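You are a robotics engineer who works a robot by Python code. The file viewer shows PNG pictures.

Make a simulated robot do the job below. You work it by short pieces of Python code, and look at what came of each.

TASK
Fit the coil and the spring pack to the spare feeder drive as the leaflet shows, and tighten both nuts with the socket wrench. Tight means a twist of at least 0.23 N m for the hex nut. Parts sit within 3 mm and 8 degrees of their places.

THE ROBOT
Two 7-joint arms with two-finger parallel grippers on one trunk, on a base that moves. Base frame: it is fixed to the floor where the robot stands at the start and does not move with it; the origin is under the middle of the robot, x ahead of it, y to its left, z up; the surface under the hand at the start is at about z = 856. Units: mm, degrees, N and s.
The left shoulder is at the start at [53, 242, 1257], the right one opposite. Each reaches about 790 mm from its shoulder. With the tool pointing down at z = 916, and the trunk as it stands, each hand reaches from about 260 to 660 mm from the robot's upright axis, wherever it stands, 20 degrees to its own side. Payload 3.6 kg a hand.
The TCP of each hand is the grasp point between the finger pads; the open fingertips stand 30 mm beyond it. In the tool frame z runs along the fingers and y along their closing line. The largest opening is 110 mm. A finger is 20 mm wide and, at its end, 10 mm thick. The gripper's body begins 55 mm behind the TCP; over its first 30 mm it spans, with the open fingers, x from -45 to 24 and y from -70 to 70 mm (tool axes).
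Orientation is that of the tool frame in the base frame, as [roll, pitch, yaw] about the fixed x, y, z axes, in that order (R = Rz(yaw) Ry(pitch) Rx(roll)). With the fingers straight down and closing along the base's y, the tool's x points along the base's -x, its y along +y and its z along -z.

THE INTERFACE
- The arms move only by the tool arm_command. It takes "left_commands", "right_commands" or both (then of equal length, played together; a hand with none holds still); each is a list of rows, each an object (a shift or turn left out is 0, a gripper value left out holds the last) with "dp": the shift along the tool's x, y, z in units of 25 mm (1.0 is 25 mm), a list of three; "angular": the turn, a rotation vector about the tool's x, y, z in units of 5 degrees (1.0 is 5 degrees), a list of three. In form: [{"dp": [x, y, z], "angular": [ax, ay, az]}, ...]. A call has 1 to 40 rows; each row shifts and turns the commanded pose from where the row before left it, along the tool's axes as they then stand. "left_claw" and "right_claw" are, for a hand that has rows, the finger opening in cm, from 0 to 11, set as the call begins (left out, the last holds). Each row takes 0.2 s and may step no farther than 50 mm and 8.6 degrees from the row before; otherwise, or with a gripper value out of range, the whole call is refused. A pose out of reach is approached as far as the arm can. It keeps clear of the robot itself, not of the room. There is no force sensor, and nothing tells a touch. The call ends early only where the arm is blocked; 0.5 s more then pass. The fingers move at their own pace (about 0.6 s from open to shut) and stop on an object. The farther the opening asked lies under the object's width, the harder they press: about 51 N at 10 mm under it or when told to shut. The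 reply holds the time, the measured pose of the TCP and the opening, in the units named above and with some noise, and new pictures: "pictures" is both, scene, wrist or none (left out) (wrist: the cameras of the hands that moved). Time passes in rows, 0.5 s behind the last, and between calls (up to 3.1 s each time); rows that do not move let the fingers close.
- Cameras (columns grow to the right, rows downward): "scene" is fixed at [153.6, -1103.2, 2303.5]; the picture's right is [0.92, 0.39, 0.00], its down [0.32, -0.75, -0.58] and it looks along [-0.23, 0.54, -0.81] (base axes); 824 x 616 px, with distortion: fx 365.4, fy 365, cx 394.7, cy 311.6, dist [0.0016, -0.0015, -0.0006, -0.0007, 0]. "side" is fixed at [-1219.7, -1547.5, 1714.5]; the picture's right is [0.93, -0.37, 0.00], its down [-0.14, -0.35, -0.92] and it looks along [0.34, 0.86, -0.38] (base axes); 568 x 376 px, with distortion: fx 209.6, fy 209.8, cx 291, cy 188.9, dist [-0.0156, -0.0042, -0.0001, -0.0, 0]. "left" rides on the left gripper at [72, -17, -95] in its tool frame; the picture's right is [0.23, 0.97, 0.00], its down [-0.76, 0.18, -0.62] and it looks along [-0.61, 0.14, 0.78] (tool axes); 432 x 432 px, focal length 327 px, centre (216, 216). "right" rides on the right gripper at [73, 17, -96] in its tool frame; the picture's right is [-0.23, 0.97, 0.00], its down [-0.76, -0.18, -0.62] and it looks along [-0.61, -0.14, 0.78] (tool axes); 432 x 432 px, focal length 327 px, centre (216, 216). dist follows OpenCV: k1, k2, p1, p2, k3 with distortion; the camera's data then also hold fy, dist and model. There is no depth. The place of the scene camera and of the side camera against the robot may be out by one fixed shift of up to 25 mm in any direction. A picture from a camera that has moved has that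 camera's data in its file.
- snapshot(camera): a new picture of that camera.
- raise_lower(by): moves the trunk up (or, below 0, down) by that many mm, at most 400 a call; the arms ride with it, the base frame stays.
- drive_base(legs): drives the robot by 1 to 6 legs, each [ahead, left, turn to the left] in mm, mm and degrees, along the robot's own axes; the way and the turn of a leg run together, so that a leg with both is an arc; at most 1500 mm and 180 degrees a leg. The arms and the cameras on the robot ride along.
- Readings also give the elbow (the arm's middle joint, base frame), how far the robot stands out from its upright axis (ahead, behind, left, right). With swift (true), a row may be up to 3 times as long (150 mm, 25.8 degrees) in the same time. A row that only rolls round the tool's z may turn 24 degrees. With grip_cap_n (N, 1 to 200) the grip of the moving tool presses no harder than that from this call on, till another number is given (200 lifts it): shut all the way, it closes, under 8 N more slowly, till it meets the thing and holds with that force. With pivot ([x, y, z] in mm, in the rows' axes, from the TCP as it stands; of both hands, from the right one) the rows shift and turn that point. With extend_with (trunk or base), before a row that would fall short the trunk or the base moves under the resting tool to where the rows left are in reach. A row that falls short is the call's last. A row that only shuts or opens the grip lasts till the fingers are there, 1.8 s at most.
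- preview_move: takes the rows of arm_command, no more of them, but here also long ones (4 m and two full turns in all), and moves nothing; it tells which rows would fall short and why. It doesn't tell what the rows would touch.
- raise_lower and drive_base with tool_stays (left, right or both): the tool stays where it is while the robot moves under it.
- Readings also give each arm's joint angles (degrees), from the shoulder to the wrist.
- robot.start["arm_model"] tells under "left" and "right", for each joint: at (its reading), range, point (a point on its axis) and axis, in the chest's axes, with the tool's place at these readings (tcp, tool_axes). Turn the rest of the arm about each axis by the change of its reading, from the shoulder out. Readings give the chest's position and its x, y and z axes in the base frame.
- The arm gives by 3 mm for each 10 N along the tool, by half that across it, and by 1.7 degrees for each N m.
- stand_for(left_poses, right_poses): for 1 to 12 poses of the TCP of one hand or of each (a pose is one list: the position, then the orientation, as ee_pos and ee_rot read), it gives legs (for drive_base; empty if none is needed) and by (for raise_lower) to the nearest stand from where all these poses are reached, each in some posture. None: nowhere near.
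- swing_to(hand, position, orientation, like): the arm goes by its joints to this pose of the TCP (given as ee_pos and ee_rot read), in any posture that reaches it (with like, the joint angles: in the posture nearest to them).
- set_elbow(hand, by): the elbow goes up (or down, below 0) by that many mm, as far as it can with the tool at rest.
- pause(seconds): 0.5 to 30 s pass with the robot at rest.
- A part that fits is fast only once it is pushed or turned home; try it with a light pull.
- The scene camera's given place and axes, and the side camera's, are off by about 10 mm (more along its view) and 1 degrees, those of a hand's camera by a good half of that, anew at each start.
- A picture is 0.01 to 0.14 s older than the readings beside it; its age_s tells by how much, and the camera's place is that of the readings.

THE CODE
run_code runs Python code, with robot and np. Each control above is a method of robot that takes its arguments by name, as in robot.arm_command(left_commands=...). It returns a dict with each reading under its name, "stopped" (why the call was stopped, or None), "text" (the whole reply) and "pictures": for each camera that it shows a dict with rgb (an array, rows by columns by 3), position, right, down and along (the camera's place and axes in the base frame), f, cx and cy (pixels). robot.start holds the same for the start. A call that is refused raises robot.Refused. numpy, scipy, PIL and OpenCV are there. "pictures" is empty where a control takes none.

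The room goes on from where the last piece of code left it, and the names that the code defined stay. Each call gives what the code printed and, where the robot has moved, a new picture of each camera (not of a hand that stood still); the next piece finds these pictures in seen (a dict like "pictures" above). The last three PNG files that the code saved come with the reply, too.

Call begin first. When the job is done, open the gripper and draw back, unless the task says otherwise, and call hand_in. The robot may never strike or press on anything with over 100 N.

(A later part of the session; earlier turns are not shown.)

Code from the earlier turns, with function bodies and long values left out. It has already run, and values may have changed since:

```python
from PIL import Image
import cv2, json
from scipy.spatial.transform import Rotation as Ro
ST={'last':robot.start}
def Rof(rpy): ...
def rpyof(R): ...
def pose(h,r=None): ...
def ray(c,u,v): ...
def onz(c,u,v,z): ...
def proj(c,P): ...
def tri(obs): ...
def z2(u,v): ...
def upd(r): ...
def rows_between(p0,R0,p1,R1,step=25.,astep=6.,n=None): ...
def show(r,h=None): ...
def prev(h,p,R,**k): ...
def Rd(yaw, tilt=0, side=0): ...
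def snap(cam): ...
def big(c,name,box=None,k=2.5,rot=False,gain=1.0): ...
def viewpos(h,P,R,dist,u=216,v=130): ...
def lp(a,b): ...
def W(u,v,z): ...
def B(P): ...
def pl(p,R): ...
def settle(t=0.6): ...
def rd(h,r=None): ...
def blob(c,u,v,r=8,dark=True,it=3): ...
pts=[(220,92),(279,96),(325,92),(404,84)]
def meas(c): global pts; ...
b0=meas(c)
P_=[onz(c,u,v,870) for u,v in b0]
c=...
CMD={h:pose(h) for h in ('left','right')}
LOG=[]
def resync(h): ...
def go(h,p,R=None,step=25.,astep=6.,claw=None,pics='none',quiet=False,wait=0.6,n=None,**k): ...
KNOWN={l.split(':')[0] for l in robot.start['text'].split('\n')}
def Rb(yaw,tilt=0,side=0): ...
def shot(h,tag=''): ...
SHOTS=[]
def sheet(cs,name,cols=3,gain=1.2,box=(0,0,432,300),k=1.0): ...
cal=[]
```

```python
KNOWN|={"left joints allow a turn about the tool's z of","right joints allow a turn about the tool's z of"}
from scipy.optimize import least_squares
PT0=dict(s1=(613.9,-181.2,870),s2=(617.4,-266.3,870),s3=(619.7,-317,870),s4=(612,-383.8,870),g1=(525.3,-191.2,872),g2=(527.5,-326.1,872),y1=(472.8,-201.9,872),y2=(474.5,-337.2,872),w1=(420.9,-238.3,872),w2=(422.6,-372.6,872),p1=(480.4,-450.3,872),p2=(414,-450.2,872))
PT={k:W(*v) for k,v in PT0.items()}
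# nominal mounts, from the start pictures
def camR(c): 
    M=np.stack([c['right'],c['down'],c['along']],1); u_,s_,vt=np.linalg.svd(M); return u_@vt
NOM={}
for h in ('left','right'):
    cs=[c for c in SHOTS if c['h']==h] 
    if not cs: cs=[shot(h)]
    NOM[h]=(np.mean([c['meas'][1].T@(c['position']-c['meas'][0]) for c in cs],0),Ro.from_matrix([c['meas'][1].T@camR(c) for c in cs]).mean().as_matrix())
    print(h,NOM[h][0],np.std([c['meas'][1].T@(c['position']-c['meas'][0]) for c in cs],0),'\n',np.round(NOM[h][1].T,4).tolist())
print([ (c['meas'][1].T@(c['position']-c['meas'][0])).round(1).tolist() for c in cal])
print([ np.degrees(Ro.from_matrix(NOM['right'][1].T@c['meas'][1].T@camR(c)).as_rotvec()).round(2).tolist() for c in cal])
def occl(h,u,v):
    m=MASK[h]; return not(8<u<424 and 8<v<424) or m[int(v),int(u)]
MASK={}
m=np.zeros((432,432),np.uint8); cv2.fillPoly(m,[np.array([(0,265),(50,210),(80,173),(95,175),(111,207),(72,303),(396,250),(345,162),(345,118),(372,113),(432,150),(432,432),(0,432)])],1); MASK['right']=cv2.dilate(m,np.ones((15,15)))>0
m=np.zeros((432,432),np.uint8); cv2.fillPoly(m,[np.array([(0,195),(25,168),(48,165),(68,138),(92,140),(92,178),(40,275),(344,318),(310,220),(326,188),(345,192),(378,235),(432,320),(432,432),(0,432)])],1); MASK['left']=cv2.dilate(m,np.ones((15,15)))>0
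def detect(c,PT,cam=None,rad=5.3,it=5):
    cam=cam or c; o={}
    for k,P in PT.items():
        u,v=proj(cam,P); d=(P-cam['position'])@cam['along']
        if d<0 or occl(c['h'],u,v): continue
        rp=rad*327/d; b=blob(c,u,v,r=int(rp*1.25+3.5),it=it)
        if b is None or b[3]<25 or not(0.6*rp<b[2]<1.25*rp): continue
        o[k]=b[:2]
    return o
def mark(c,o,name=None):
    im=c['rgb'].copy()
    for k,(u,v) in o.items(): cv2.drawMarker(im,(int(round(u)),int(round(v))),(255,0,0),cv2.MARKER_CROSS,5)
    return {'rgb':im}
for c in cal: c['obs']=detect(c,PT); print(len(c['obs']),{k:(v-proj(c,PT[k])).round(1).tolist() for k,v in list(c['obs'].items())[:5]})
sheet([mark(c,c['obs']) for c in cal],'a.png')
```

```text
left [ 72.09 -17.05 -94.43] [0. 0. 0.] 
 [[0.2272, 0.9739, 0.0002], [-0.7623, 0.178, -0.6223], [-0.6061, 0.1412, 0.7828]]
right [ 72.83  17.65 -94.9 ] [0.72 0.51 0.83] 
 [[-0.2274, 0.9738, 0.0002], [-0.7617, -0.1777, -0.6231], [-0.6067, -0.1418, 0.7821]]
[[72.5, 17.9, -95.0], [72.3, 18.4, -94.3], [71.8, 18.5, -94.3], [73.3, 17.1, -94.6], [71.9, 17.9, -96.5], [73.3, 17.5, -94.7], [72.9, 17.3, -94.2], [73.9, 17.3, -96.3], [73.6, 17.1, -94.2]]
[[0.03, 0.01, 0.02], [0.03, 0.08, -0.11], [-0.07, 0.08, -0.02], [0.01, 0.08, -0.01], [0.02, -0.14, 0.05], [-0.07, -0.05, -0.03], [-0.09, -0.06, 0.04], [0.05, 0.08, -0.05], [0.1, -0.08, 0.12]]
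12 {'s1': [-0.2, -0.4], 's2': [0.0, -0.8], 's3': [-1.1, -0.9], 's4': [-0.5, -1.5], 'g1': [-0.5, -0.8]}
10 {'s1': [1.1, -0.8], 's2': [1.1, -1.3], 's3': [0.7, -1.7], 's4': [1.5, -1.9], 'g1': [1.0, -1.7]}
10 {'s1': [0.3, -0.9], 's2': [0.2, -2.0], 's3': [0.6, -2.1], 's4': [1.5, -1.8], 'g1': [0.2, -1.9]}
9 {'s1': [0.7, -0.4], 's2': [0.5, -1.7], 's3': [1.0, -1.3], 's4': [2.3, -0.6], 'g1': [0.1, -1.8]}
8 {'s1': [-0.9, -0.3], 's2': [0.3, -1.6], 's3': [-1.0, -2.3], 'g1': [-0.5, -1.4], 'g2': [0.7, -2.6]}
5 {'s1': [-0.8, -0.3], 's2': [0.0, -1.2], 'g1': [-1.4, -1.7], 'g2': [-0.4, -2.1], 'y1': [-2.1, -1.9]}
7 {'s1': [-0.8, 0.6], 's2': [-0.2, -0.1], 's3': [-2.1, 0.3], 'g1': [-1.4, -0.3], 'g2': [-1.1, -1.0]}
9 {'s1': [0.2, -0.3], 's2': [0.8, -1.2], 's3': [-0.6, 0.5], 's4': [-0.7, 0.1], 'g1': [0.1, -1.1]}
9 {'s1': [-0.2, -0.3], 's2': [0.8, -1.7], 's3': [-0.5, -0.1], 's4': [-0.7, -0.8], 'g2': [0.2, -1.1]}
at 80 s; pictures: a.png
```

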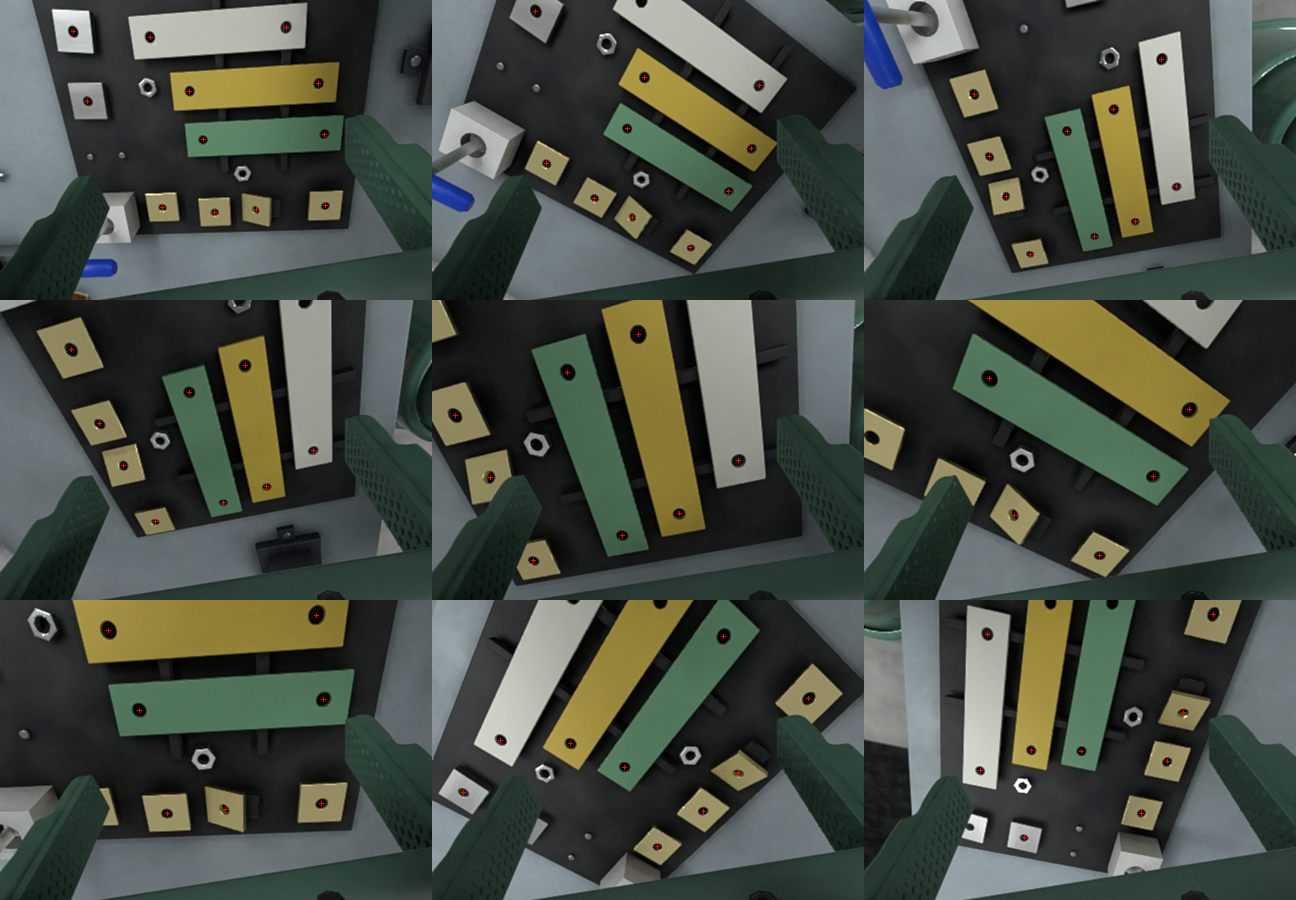

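```python
NOM['right']=(np.array([72.8,17.4,-95.2]),NOM['right'][1])
NOM['left']=(np.array([72.4,-17.2,-95.0]),np.diag([1,-1,1.])@NOM['right'][1]@np.diag([-1,1,1.]))
MNT={h:(NOM[h][0].copy(),NOM[h][1].copy()) for h in NOM}
def toolpose(c):
    h=c['h']; Rc=camR(c)@NOM[h][1].T
    R=Ro.from_matrix([Rc,c['meas'][1]]).mean().as_matrix()
    p=0.5*(c['position']-R@NOM[h][0]+c['meas'][0])
    return p,R
def mkcam(p,R,m,f=327.3):
    Rc=R@m[1]; return dict(position=p+R@m[0],right=Rc[:,0],down=Rc[:,1],along=Rc[:,2],f=f,cx=215.5,cy=215.5)
def cam(c):
    p,R=c.get('tp') or toolpose(c); return mkcam(p,R,MNT[c['h']])
def rv(x): return Ro.from_rotvec(np.radians(x)).as_matrix()
def BA(shots,PT,fixm=(),fixp=(),spx=0.2,sp=0.45,sr=0.05,verbose=True):
    hs=[h for h in sorted({c['h'] for c in shots}) if h not in fixm]
    keys=[k for k in PT if k not in fixp and sum(k in c['obs'] for c in shots)>=2]
    tp=[toolpose(c) for c in shots]
    def unpack(x):
        i=0;M=dict(MNT)
        for h in hs: M[h]=(NOM[h][0]+x[i:i+3],rv(x[i+3:i+6])@NOM[h][1]); i+=6
        P={k:PT[k] for k in fixp}
        for k in keys: P[k]=PT[k]+x[i:i+3]; i+=3
        T=[]
        for p,R in tp: T.append((p+x[i:i+3],rv(x[i+3:i+6])@R)); i+=6
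        return M,P,T
    n0=6*len(hs)+3*len(keys)
    def res(x,only=False):
        M,P,T=unpack(x); r=[]
        for c,(p,R) in zip(shots,T):
            cm=mkcam(p,R,M[c['h']]); ks=[k for k in c['obs'] if k in P]
            if ks: r.append(((proj(cm,np.array([P[k] for k in ks]))-np.array([c['obs'][k] for k in ks]))/c.get('spx',spx)).ravel())
        if only: return r
        r.append((x[n0:].reshape(-1,6)/np.array([sp]*3+[sr]*3)).ravel())
        if hs: r.append((x[:6*len(hs)].reshape(-1,6)/np.array([4]*3+[0.6]*3)).ravel())
        return np.concatenate(r)
    s=least_squares(res,np.zeros(n0+6*len(shots)),loss='soft_l1',f_scale=2.)
    M,P,T=unpack(s.x); sd=np.sqrt(np.diag(np.linalg.inv(s.jac.T@s.jac)))
    if verbose:
        for i,h in enumerate(hs): print(h,'mount d',s.x[6*i:6*i+6],'sd',sd[6*i:6*i+6])
        print('px rms',[round(float(np.sqrt((r**2).mean())*spx),2) for r in res(s.x,True)])
        print('pose dev rms',np.sqrt((s.x[n0:].reshape(-1,6)**2).mean(0)))
        for j,k in enumerate(keys): print(k,B(P[k]),sd[6*len(hs)+3*j:6*len(hs)+3*j+3])
    return M,P,T
M,P,T=BA(cal,PT)
for c,t in zip(cal,T): print(B(t[0]-c['cmd'][0]),B(np.degrees(Ro.from_matrix(t[1]@c['cmd'][1].T).as_rotvec())))
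for a in 'gyw': print(np.linalg.norm(P[a+'1']-P[a+'2']))
```

```text
right mount d [-1.05 -0.   -5.58  0.06  0.28  0.31] sd [0.6  0.52 2.02 0.09 0.08 0.26]
px rms [0.06, 0.04, 0.05, 0.04, 0.09, 0.06, 0.07, 0.05, 0.05]
pose dev rms [0.22 0.37 0.43 0.02 0.01 0.03]
s1 [ 614.2  -182.83  876.07] [0.61 0.68 1.99]
s2 [ 618.79 -266.98  872.29] [0.43 0.53 1.98]
s3 [ 619.14 -318.97  875.93] [0.46 0.48 1.98]
s4 [ 610.58 -384.83  875.87] [0.61 0.49 1.97]
g1 [ 526.37 -191.72  874.77] [0.52 0.45 2.  ]
g2 [ 527.45 -327.38  874.65] [0.27 0.26 1.98]
y1 [ 473.6  -202.35  874.52] [0.53 0.45 2.05]
y2 [ 474.62 -338.11  874.66] [0.3  0.36 1.98]
w1 [ 420.65 -238.13  874.66] [0.53 0.5  2.02]
w2 [ 421.71 -373.83  874.7 ] [0.47 0.62 2.02]
p1 [ 480.13 -453.89  870.57] [0.7  0.75 2.15]
p2 [ 412.15 -453.18  870.95] [0.8  0.91 2.19]
[ 0.9  -0.75  0.21] [-0.08 -0.01  0.08]
[ 1.5  -0.26  0.36] [-0.03 -0.01  0.08]
[ 0.99 -0.87 -0.64] [ 0.06 -0.17 -0.11]
[ 0.67  0.23 -0.56] [ 0.11 -0.08 -0.08]
[ 1.55 -1.42 -0.18] [ 0.27 -0.05 -0.24]
[ 0.93 -0.19  0.78] [-0.22 -0.24 -0.  ]
[ 1.53 -0.01 -0.39] [-0.14  0.15  0.17]
[ 1.4  -0.38  0.14] [-0.17  0.04 -0.06]
[ 1.3   0.38 -1.1 ] [-0.21  0.11 -0.08]
135.6626519958378
135.76224614624246
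135.70265556101427
at 80 s; pictures: none, as the robot has not moved
```

```python
NF={'left':1,'right':1}
def resync(h): CMD[h]=pose(h); NF[h]=1
def go(h,p,R=None,step=25.,astep=6.,claw=None,pics='none',quiet=False,wait=0.6,n=None,learn=True,**k):
    p0,R0=CMD[h]
    if R is None: R=R0
    p=np.array(p,float)
    rows=rows_between(p0,R0,p,R,step,astep,n)
    ok=True
    while rows:
        a={h+'_commands':rows[:40]}; rows=rows[40:]
        if claw is not None: a[h+'_claw']=claw
        r=upd(robot.arm_command(pictures=pics if not rows else 'none',**a,**k))
        extra=[l for l in r['text'].split('\n') if l.split(':')[0] not in KNOWN]
        if r['stopped'] or extra: ok=False; print('NOTE',r['stopped'],extra); break
    if wait: r=settle(wait)
    CMD[h]=(p,R); ST['ok']=ok
    pm,Rm=pose(h); e=pm-p; er=np.degrees(Ro.from_matrix(Rm@R.T).as_rotvec())
    LOG.append((h,p,R,pm,Rm))
    if not ok and (np.linalg.norm(e)>4 or np.linalg.norm(er)>1.5): resync(h); print('resync')
    elif learn and wait and np.linalg.norm(p-p0)>15 and np.linalg.norm(e)<4:
        NF[h]+=1; g=max(1/NF[h],0.1); CMD[h]=(p+g*e,rv(g*er)@R)
    if not quiet: print(h,'B',B(pm),'err',B(e),'rerr',B(er),'w',r[h+'_grip_width'],'q',np.round(r[h+'_joint angles']).astype(int).tolist())
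    return r
go('right',W(540,-260,1080),Rb(40,0))
r=upd(robot.raise_lower(by=80)); print(r['text']); settle(1); resync('left'); resync('right')
for (yaw,tilt,side,tgt,dist) in [(90,35,0,(510,-250),300),(90,0,25,(520,-270),280),(90,0,-25,(500,-270),280),(0,-30,0,(520,-280),300)]:
    R=Rb(yaw,tilt,side); p=viewpos('right',W(*tgt,870),R,dist,v=125); print(B(p)); prev('right',p,R)
```

```text
right B [ 541.72 -261.2  1078.8 ] err [ 1.72 -1.2  -1.2 ] rerr [-0.02 -0.28  0.1 ] w 110.2 q [100, 66, -97, 129, 123, -105, 79]
time_s: 86.0
left_ee_pos: [463.7, -11.3, 1209.5]
left_ee_rot: [-180.0, 0.0, 146.8]
left_grip_width: 109.9
left_joint angles: [107.8, 40.4, -101.7, 108.5, 132.7, -102.5, 65.3]
left_elbow: [323.1, 238.7, 1422.1]
right_ee_pos: [396.7, -452.2, 1158.5]
right_ee_rot: [-179.8, 0.1, -162.9]
right_grip_width: 110.2
right_joint angles: [92.6, 64.1, -92.1, 126.2, 123.2, -107.5, 79.1]
right_elbow: [235.1, -690.5, 1356.7]
trunk travel left (down, up): [-473.0, 290.0]
robot x, y, heading: [39.7, -182.1, 0.1]
stands out: [479.0, 317.0, 489.0, 573.0]
chest position: [52.7, -181.1, 1356.7]
chest axes: [[0.9992, -0.0018, -0.0389], [0.0018, 1.0, 0.0], [0.0389, -0.0001, 0.9992]]
[ 500.35 -386.96  994.1 ]
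every row is in reach
[ 581.24 -303.41 1019.97]
every row is in reach
[ 424.48 -303.41 1013.31]
right hand would fall short: row 6, 7, 8, 9, 10 (row 6: joint 4 at its end (1 is at the shoulder); short by 14.0 mm and 4.0 degrees; the last pose is in reach with the trunk moved by 50.0 mm; with extend_with the robot looks for a place from which the rows are in reach)
[ 574.59 -270.35 1046.57]
every row is in reach
at 87 s; pictures: scene, right, left, side
```

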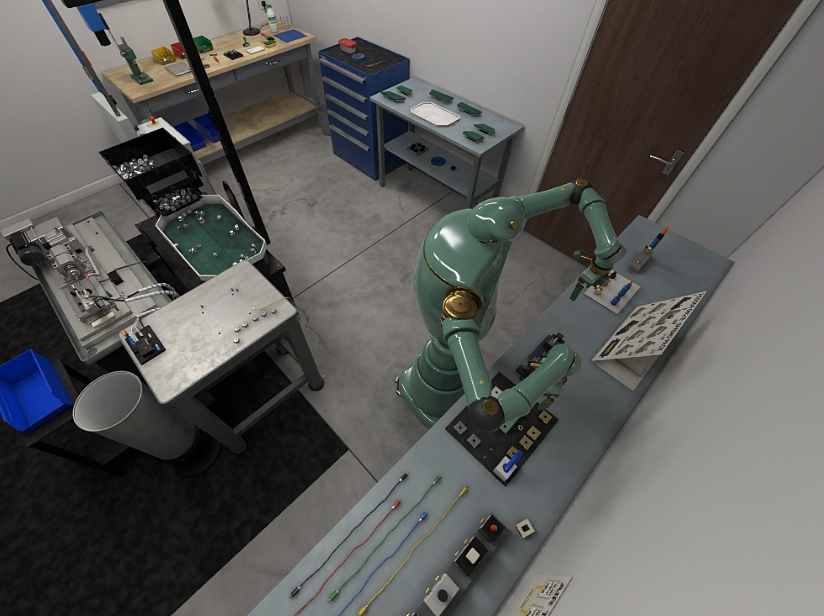

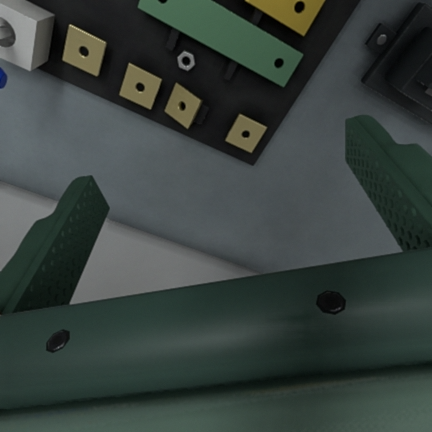

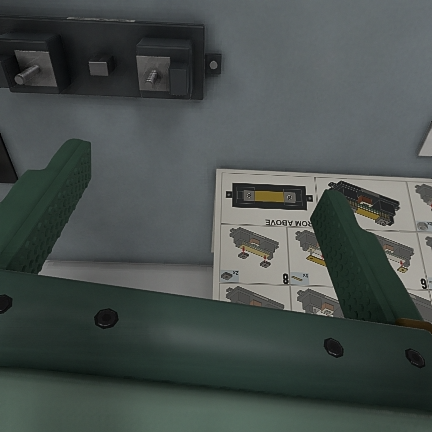

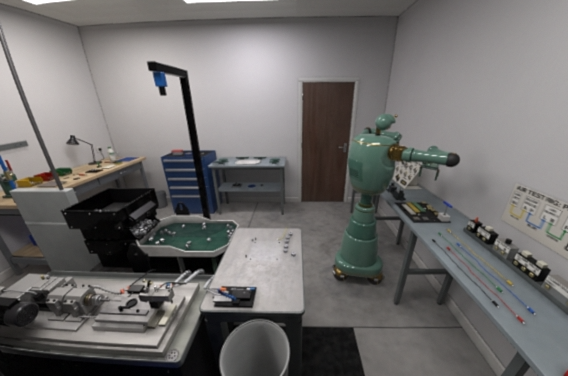

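```python
PT.update(P); MNT.update(M)
new=[]
for (yaw,tilt,side,tgt,dist) in [(0,-30,0,(520,-280),300),(90,0,25,(520,-250),290),(90,35,0,(480,-230),320),(90,0,-20,(520,-240),290),(10,30,0,(590,-270),290)]:
    R=Rb(yaw,tilt,side); p=viewpos('right',W(*tgt,870),R,dist,v=125); print(B(p))
    go('right',p,R); c=shot('right'); c['obs']=detect(c,PT,cam(c)); new.append(c)
    if not ST['ok']: break
sheet([mark(c,c['obs']) for c in new],'a.png')
cal+=new
M,P,T=BA(cal,PT,spx=0.08)
big(new[-1],'b.png',box=(60,20,400,260),k=4,rot=True,gain=1.4)
```

```text
[ 574.59 -270.35 1046.57]
right B [ 574.77 -268.68 1046.5 ] err [ 0.18  1.67 -0.07] rerr [-0.26  0.2   0.05] w 110.2 q [81, 52, -101, 89, 142, -105, 89]
[ 584.33 -287.21 1028.69]
right B [ 584.92 -286.96 1028.  ] err [ 0.6   0.24 -0.69] rerr [ 0.4 -0.  -0.2] w 110.2 q [66, 55, -81, 90, 132, -110, 2]
[ 468.57 -383.74 1004.82]
right B [ 468.34 -383.16 1005.5 ] err [-0.23  0.58  0.68] rerr [-0.1   0.16 -0.29] w 110.2 q [36, 98, -84, 124, 118, -25, -65]
[ 453.28 -277.21 1027.69]
NOTE None ['right hand out of reach, approached as far as the arm can: row 5 (row 5: joint 4 at its end (1 is at the shoulder); short by 5.0 mm and 2.0 degrees)']
resync
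right B [ 457.55 -312.68 1018.3 ] err [  4.27 -35.47  -9.39] rerr [11.71  6.42  2.04] w 110.2 q [36, 81, -76, 144, 56, -73, 27]
right mount d [-1.43 -0.01 -2.53  0.    0.32  0.39] sd [0.35 0.27 0.85 0.03 0.03 0.08]
px rms [0.05, 0.04, 0.04, 0.04, 0.09, 0.04, 0.06, 0.04, 0.04, 0.04, 0.07, 0.06, 0.06]
pose dev rms [0.32 0.43 0.53 0.03 0.02 0.04]
s1 [ 614.48 -182.78  872.36] [0.42 0.3  0.57]
s2 [ 618.86 -267.12  868.69] [0.35 0.25 0.57]
s3 [ 619.18 -319.14  872.22] [0.32 0.3  0.56]
s4 [ 610.46 -385.1   872.28] [0.3  0.41 0.57]
g1 [ 526.49 -191.54  871.21] [0.26 0.3  0.57]
g2 [ 527.3  -327.39  871.11] [0.2  0.24 0.56]
y1 [ 473.59 -202.15  871.21] [0.22 0.32 0.57]
y2 [ 474.39 -338.05  871.1 ] [0.24 0.24 0.56]
w1 [ 420.5  -237.84  871.21] [0.27 0.31 0.57]
w2 [ 421.33 -373.71  871.13] [0.37 0.29 0.58]
p1 [ 479.71 -454.01  867.02] [0.37 0.47 0.61]
p2 [ 411.61 -453.44  867.01] [0.49 0.45 0.63]
at 99 s; pictures: scene, right, side, a.png, b.png
```

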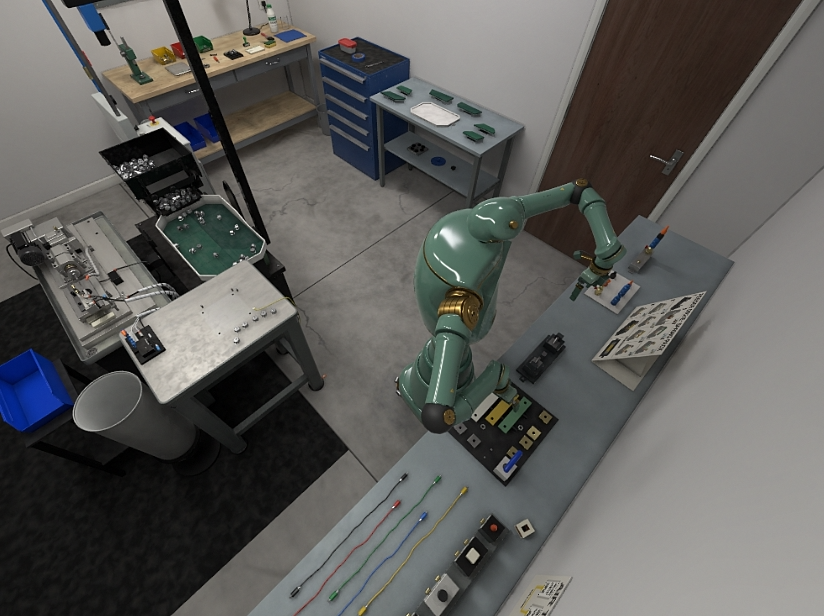

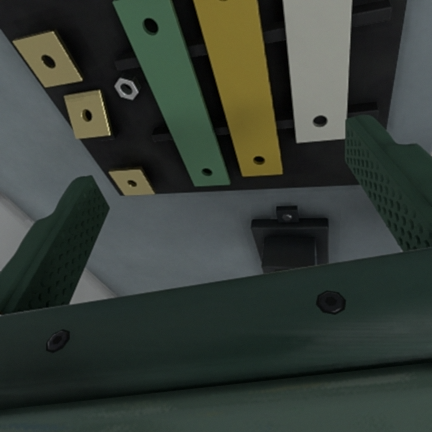

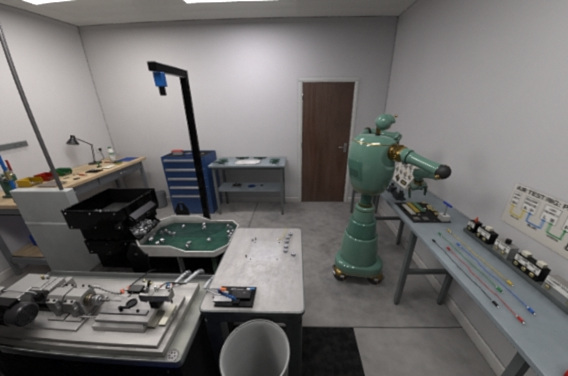

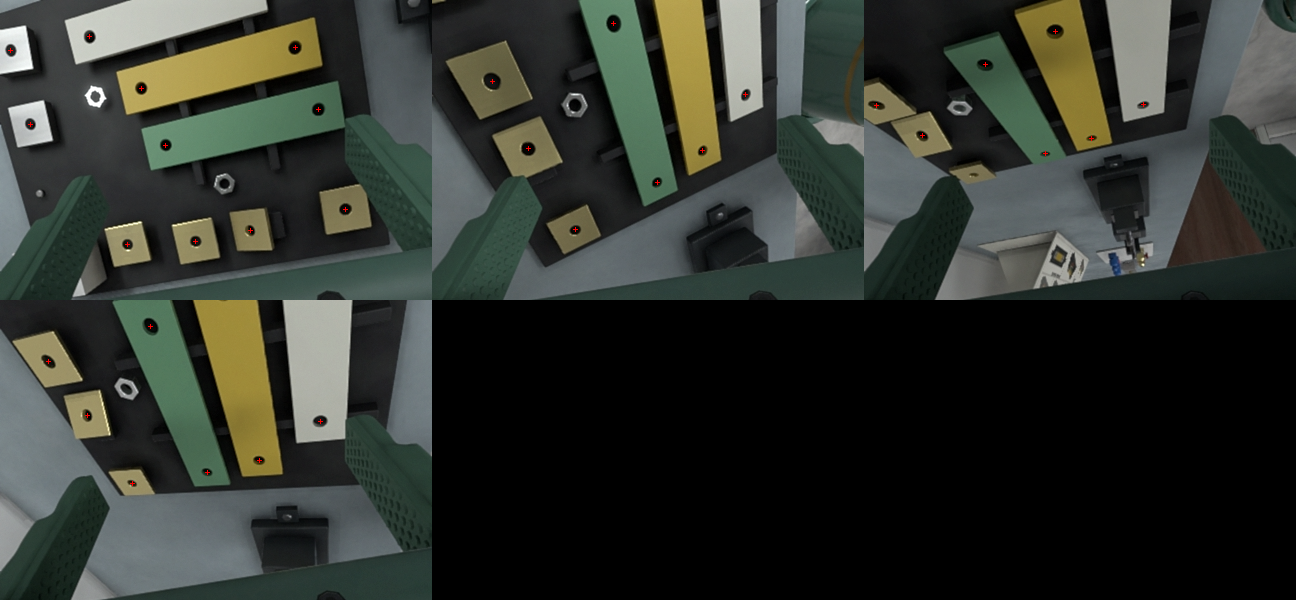

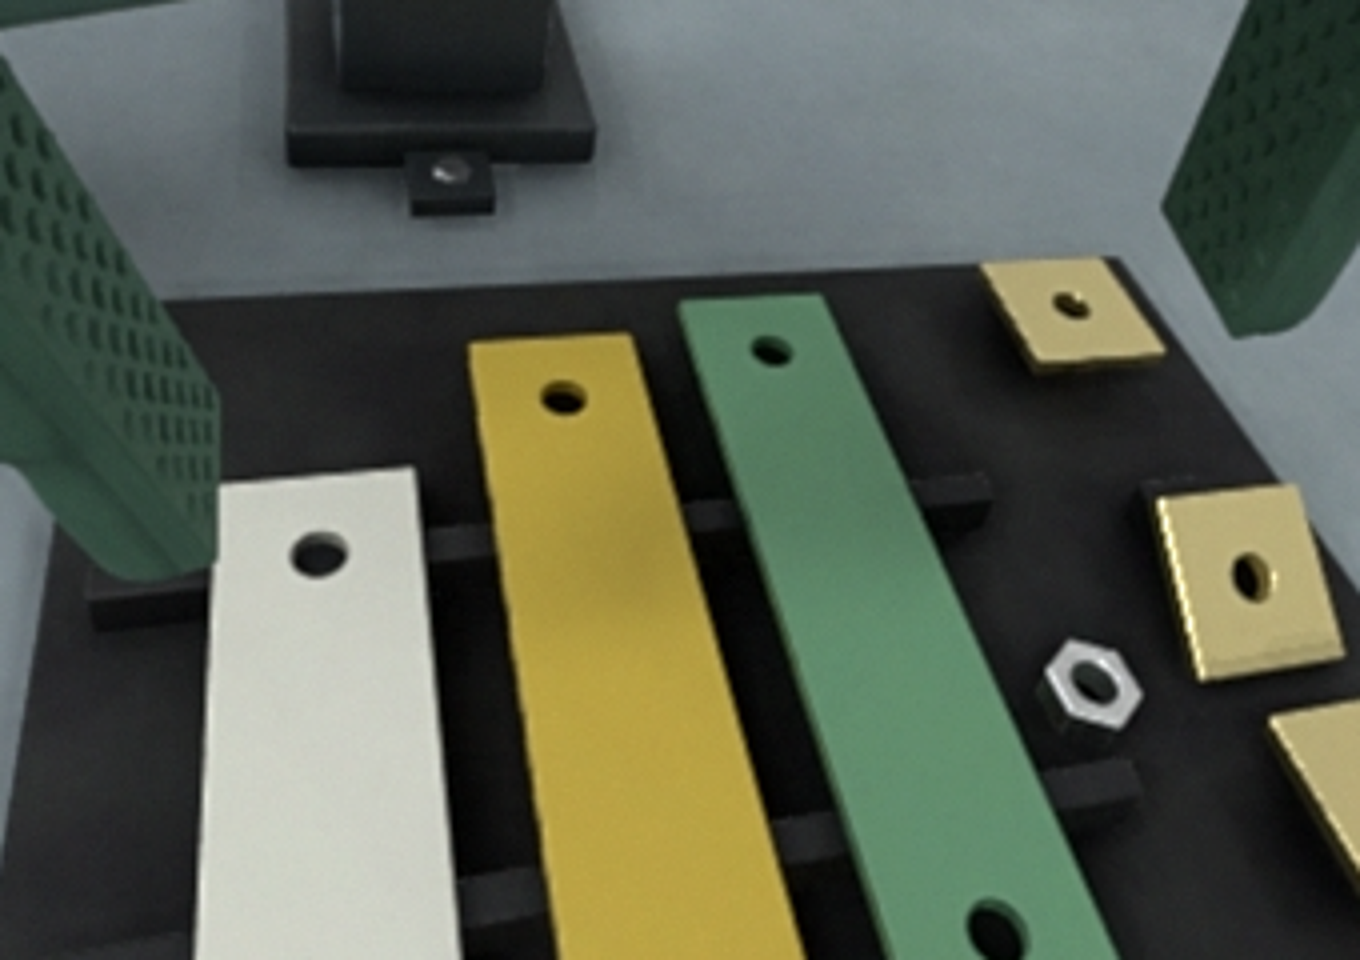

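```python
PT.update(P); MNT.update(M)
go('right',W(520,-290,1020),Rb(60,10))
R=Rb(10,25); p=viewpos('right',W(610,-280,870),R,230,v=125); print(B(p))
go('right',p,R); c=shot('right'); c['obs']=detect(c,PT,cam(c)); cal.append(c); cs1=c
big(c,'b.png',box=(20,0,400,240),k=3.5,rot=True,gain=1.7)
go('left',W(400,300,1180),Rb(-10,0))
go('right',W(480,-150,1060),Rb(60,0))
drv=[]
for (yaw,tilt,side,tgt,dist) in [(90,10,0,(462,20,920),250),(90,-15,0,(462,33,920),270),(50,0,0,(462,20,920),240),(10,0,0,(462,20,920),250),(10,30,0,(462,20,910),240)]:
    R=Rb(yaw,tilt,side); p=viewpos('right',W(*tgt),R,dist,v=125); print(B(p)); prev('right',p,R)
```

```text
right B [ 521.89 -289.71 1018.6 ] err [ 1.89  0.29 -1.4 ] rerr [-0.3   0.29  0.02] w 110.2 q [45, 72, -70, 128, 84, -83, 44]
[ 548.37 -287.38  968.83]
right B [ 547.47 -287.54  969.5 ] err [-0.89 -0.16  0.67] rerr [0.04 0.31 0.04] w 110.2 q [33, 64, -70, 125, 49, -84, 106]
left B [ 399.72  298.3  1179.9 ] err [-0.28 -1.7  -0.1 ] rerr [0.25 0.26 0.3 ] w 109.9 q [102, 57, -101, 104, 127, -104, 46]
right B [ 477.56 -149.7  1059.3 ] err [-2.44  0.3  -0.7 ] rerr [ 0.05  0.09 -0.  ] w 110.2 q [61, 40, -76, 122, 106, -118, 81]
[ 456.79  -24.97 1048.32]
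every row is in reach
[ 455.01   43.9  1075.05]
every row is in reach
[ 446.99    8.83 1044.97]
every row is in reach
[ 439.42   21.31 1054.18]
every row is in reach
[ 384.19   10.67 1009.12]
every row is in reach
at 110 s; pictures: scene, right, left, side, b.png
```

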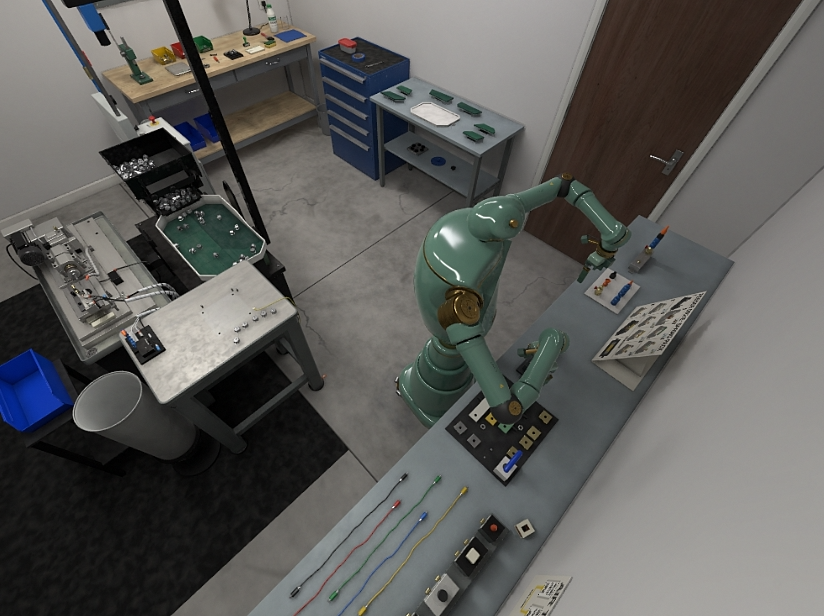

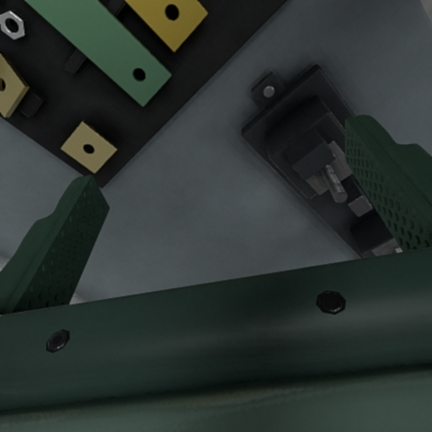

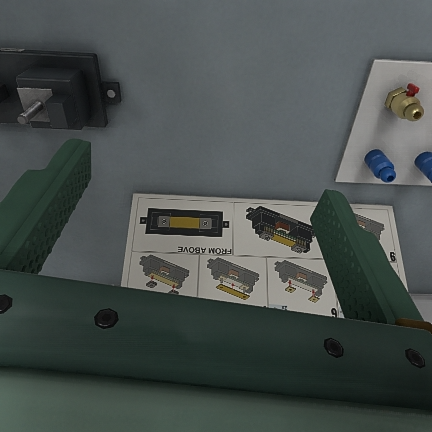

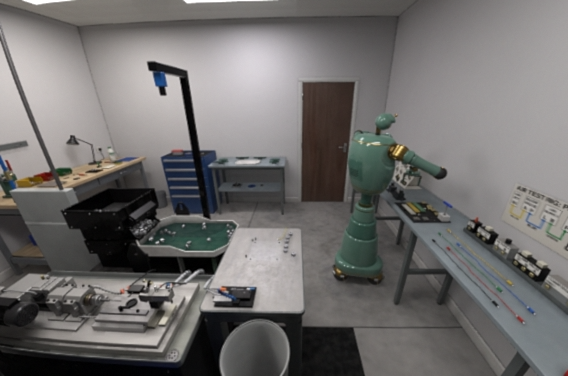

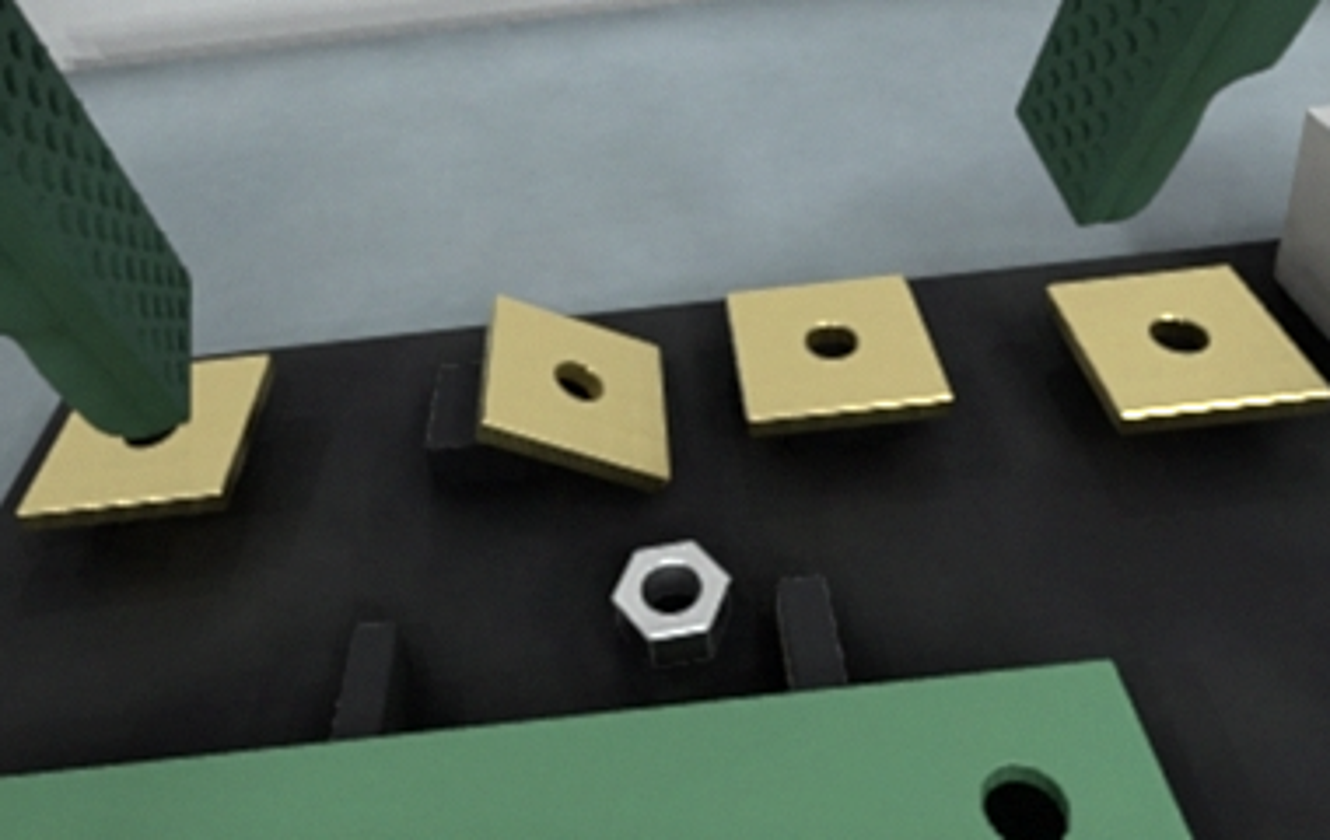

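```python
drv=[]
for (yaw,tilt,side,tgt,dist) in [(90,10,0,(462,20,920),250),(90,-15,0,(462,33,920),270),(50,0,0,(462,20,920),240),(10,0,0,(462,20,920),250),(10,30,0,(462,20,910),240)]:
    R=Rb(yaw,tilt,side); p=viewpos('right',W(*tgt),R,dist,v=125)
    go('right',p,R); c=shot('right'); c['obs']={}; drv.append(c)
    if not ST['ok']: break
sheet(drv[:4],'a.png',cols=2,gain=1.8,box=(0,0,432,280),k=1.6)
big(drv[-1],'b.png',box=(0,0,432,280),k=3,gain=1.8)
```

```text
right B [ 457.32  -25.   1048.3 ] err [ 0.53 -0.03 -0.02] rerr [-0.1   0.1  -0.08] w 110.2 q [56, 21, -73, 109, 94, -113, 49]
right B [ 455.99   42.88 1077.  ] err [ 0.98 -1.02  1.95] rerr [-0.1  -0.19 -0.25] w 110.2 q [75, -5, -87, 74, 124, -132, 60]
right B [ 447.95    9.37 1045.6 ] err [0.96 0.54 0.63] rerr [0.13 0.15 0.  ] w 110.2 q [69, 10, -86, 96, 104, -112, 94]
right B [ 439.79   22.2  1054.  ] err [ 0.36  0.89 -0.18] rerr [-0.21  0.06  0.2 ] w 110.2 q [73, 8, -89, 95, 106, -110, 135]
right B [ 383.94   11.21 1009.9 ] err [-0.25  0.54  0.78] rerr [-0.02  0.1  -0.1 ] w 110.2 q [72, -2, -110, 107, 83, -121, 170]
at 122 s; pictures: scene, right, side, a.png, b.png
```

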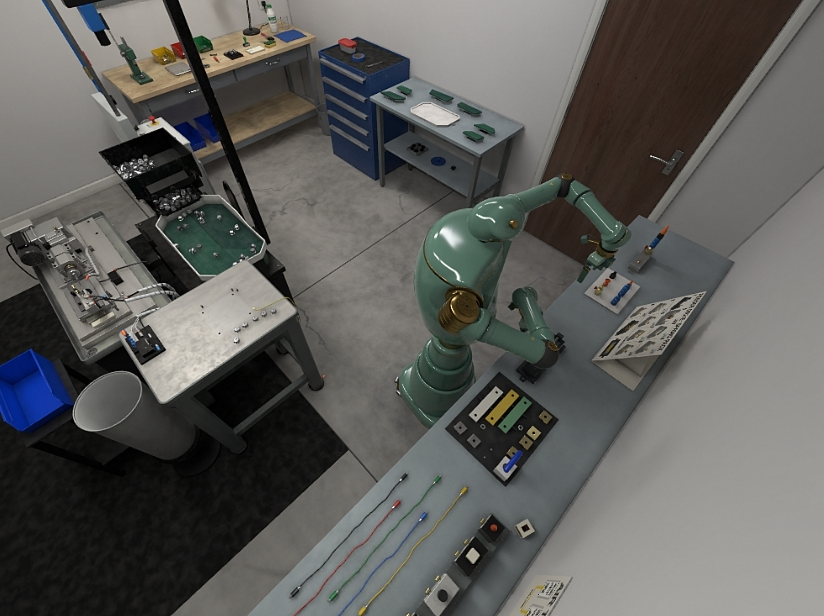

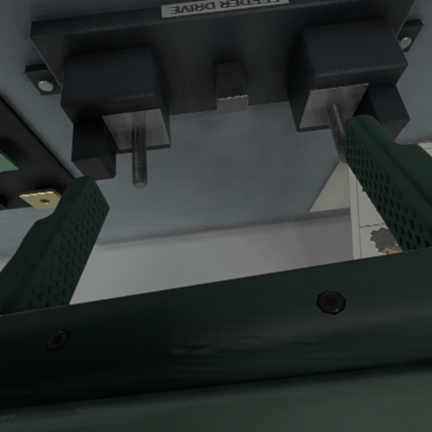

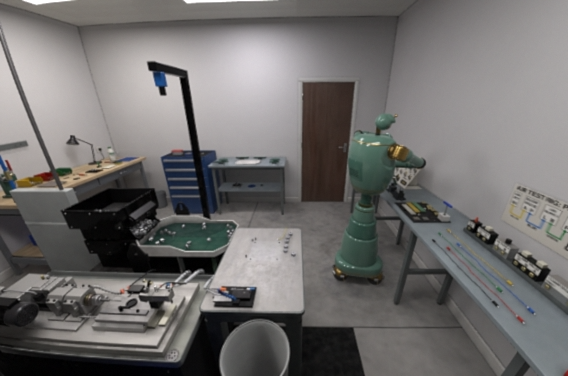

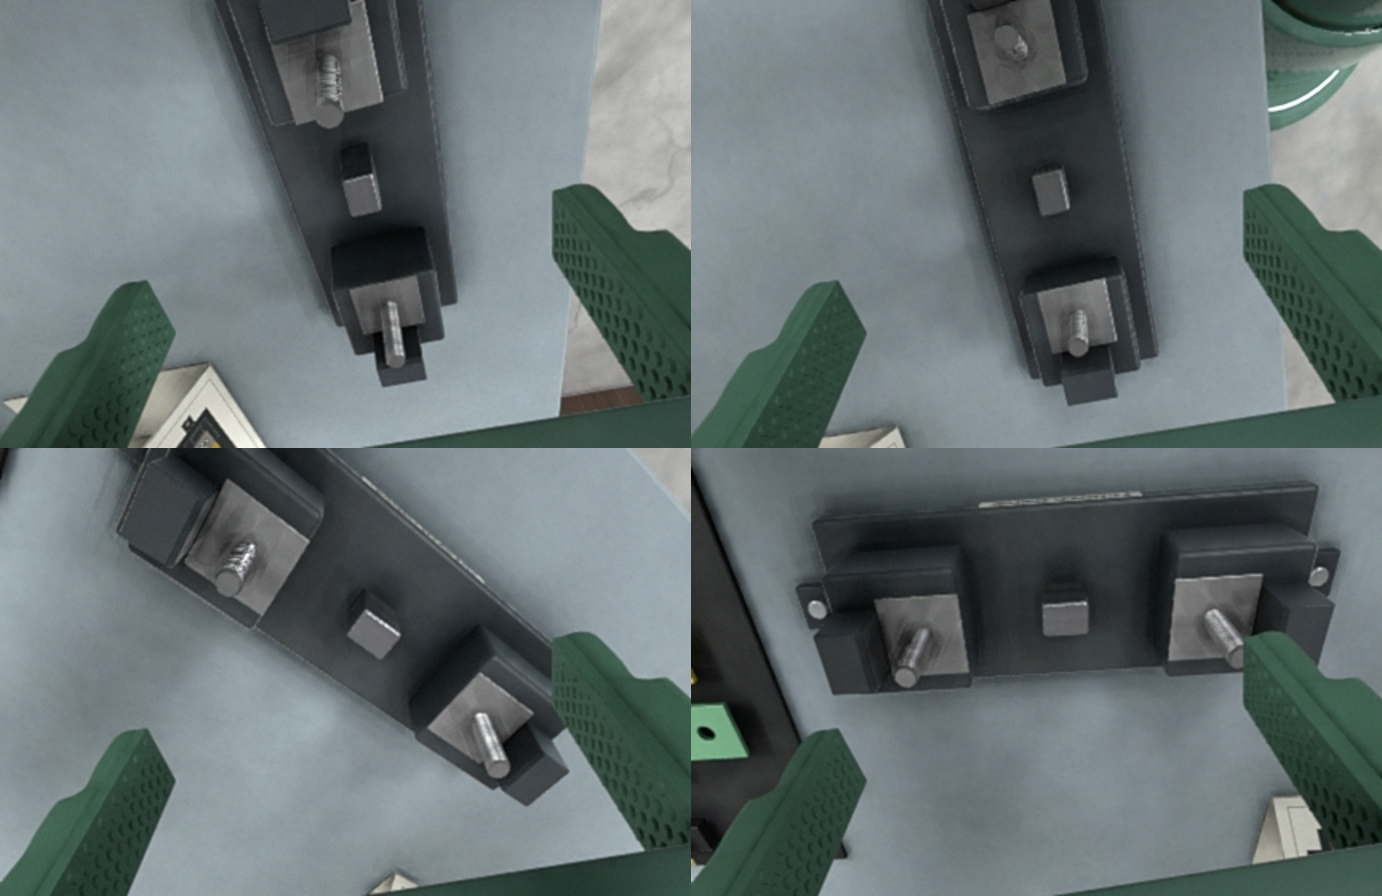

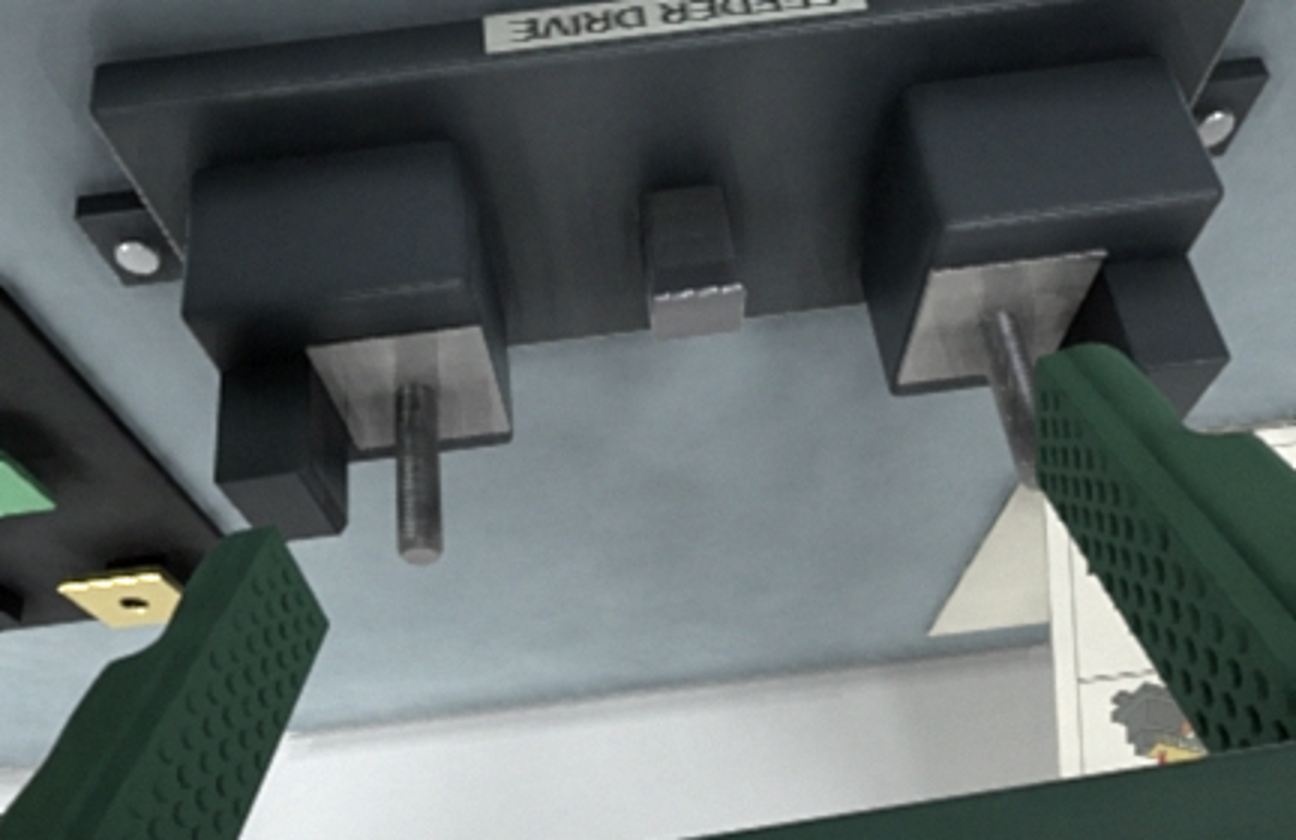

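```python
def pp(x,y,k=1.6,ox=0,oy=0): return np.array([(x-ox)/k-0.5,(y-oy)/k-0.5])
O=[dict(Apm=(273,43),App=(297,125),Amp=(383,101),Bpm=(351,288),Bmm=(415,273),Bpp=(364,335),Bmp=(425,320),tA=(329,113),tB=(395,359),Cpm=(343,181),Cmm=(373,173),Cmp=(381,208),Cpp=(351,216),kBpp=(382,387),kBmp=(426,378)),
dict(Apm=(968,14),App=(990,104),Amp=(1066,84),Bpm=(1038,293),Bmm=(1107,277),Bmp=(1115,340),Bpp=(1050,354),tA=(1006,37),tB=(1078,346),kBpp=(1069,405),kBmp=(1117,396),Cpp=(1041,216),Cmp=(1070,209)),
dict(Amm=(229,479),Amp=(308,540),App=(261,616),Apm=(185,563),Bmm=(481,673),Bmp=(531,713),Bpm=(429,732),tA=(229,583),tB=(497,767),Cmm=(366,607),Cmp=(401,635),Cpp=(382,659),Cpm=(347,634),kBpp=(528,806),kBmp=(568,770),kApm=(117,531),kApp=(169,567),hApp=(254,628)),
dict(Amm=(875,598),Amp=(957,594),App=(969,672),Bmm=(1175,579),Bmp=(1262,574),Bpm=(1169,660),tA=(906,676),kBmp=(1333,602),kApm=(832,694),kApp=(874,692),hApp=(971,686),eA=(817,609),eB=(1318,576),bmp=(1318,485),bmm=(813,524)),
dict(Amm=(307,347),Amp=(481,326),App=(503,434),Apm=(357,450),Bmm=(931,272),Bmp=(1105,251),Bpm=(897,386),tA=(421,556),kBmp=(1229,359),kApp=(340,533),hApp=(512,441),eA=(137,258),eB=(1217,128),bmm=(91,108),Cmm=(652,297),Cmp=(743,286),Cpp=(741,330),Cpm=(657,339))]
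offs=[(1.6,0,0),(1.6,691,0),(1.6,0,448),(1.6,691,448),(3,0,0)]
for c,o,f in zip(drv,O,offs): c['obs']={k:pp(*v,*f) for k,v in o.items()}; c['spx']=0.5
for k in sorted({k for c in drv for k in c['obs']}):
    ob=[(cam(c),*c['obs'][k]) for c in drv if k in c['obs']]
    if len(ob)>=2: PT[k]=tri(ob)[0]
M,P,T=BA(cal+drv,PT,spx=0.08)
```

```text
right mount d [-1.13 -0.09 -2.99 -0.    0.31  0.34] sd [0.3  0.25 0.63 0.03 0.03 0.07]
px rms [0.05, 0.04, 0.04, 0.04, 0.1, 0.04, 0.06, 0.04, 0.04, 0.04, 0.07, 0.06, 0.06, 0.12, 0.17, 0.08, 0.1, 0.05, 0.11]
pose dev rms [0.36 0.38 0.49 0.03 0.02 0.04]
s1 [ 614.58 -182.61  872.45] [0.35 0.28 0.49]
s2 [ 619.02 -267.08  868.81] [0.29 0.22 0.49]
s3 [ 619.41 -319.14  872.22] [0.26 0.25 0.48]
s4 [ 610.69 -385.23  872.34] [0.25 0.33 0.49]
g1 [ 526.46 -191.44  871.29] [0.23 0.28 0.49]
g2 [ 527.38 -327.49  871.14] [0.18 0.2  0.48]
y1 [ 473.5  -202.11  871.28] [0.21 0.29 0.49]
y2 [ 474.41 -338.21  871.11] [0.22 0.21 0.48]
w1 [ 420.36 -237.88  871.26] [0.26 0.28 0.5 ]
w2 [ 421.29 -373.96  871.12] [0.33 0.25 0.51]
p1 [ 479.82 -454.34  867.  ] [0.33 0.38 0.54]
p2 [ 411.62 -453.82  866.97] [0.44 0.38 0.56]
Amm [438.28 -52.24 911.95] [0.42 0.47 0.9 ]
Amp [438.38 -15.16 911.43] [0.38 0.34 0.79]
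Apm [474.11 -51.74 916.71] [0.5  0.51 1.54]
App [475.84 -15.17 913.01] [0.44 0.35 0.81]
Bmm [437.41  82.28 911.66] [0.52 0.41 0.86]
Bmp [437.9  120.32 910.82] [0.54 0.51 0.86]
Bpm [474.92  82.84 912.91] [0.57 0.4  0.86]
Bpp [475.69 119.89 914.04] [0.86 1.   1.68]
Cmm [448.96  22.99 899.39] [0.49 0.36 0.88]
Cmp [449.07  44.25 899.13] [0.47 0.36 0.87]
Cpm [464.51  23.84 898.59] [0.52 0.37 0.89]
Cpp [464.92  44.86 898.43] [0.5  0.36 0.88]
bmm [414.94 -89.98 863.51] [0.5  0.78 1.26]
eA [ 457.48 -102.42  861.19] [0.61 0.97 1.37]
eB [455.63 170.81 860.14] [1.08 0.77 1.4 ]
hApp [484.56 -15.16 909.31] [0.64 0.48 1.03]
kApm [472.23 -75.22 935.59] [0.69 0.98 2.08]
kApp [471.08 -54.67 938.61] [0.49 0.52 0.86]
kBmp [442.61 140.47 938.65] [0.55 0.56 0.77]
kBpp [469.35 141.03 939.43] [0.87 0.97 1.41]
tA [457.44 -33.95 954.05] [0.37 0.36 0.74]
tB [456.62 101.2  953.09] [0.64 0.7  1.16]
at 122 s; pictures: none, as the robot has not moved
```

```python
PT.update(P); MNT.update(M)
for c,t in zip(cal+drv,T): c['tp']=t
go('right',W(520,-40,1050),Rb(50,0))
go('right',W(570,-30,1020),Rb(90,0))
def claw(h,w,n=4,wait=0.3,**k):
    r=upd(robot.arm_command(**{h+'_commands':[{'dp':[0,0,0]}]*n,h+'_claw':w/10.},pictures='none',**k))
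    if wait: r=settle(wait)
    print(h,'width',r[h+'_grip_width'],r['stopped']); return r
fing=[]
for w in (110,70,38,10):
    claw('right',w); fing.append(shot('right'))
sheet(fing,'a.png',cols=2,gain=1.8,box=(30,90,400,320),k=1.9)
```

```text
right B [ 519.42  -39.49 1050.7 ] err [-0.58  0.51  0.7 ] rerr [ 0.28  0.02 -0.2 ] w 110.2 q [76, 22, -92, 96, 106, -101, 80]
right B [ 570.57  -28.96 1020.5 ] err [0.57 1.04 0.5 ] rerr [-0.2  0.2 -0. ] w 110.2 q [71, 18, -86, 80, 102, -101, 27]
Traceback (most recent call last):
  File "code23", line 12, in <module>
    claw('right',w); fing.append(shot('right'))
    ~~~~^^^^^^^^^^^
  File "code23", line 8, in claw
    if wait: r=settle(wait)
               ~~~~~~^^^^^^
  File "code11", line 3, in settle
    return upd(robot.pause(seconds=t))
               ~~~~~~~~~~~^^^^^^^^^^^
Refused: 0.3 is not a number from 0.5 to 30
at 128 s; pictures: scene, right, side
```

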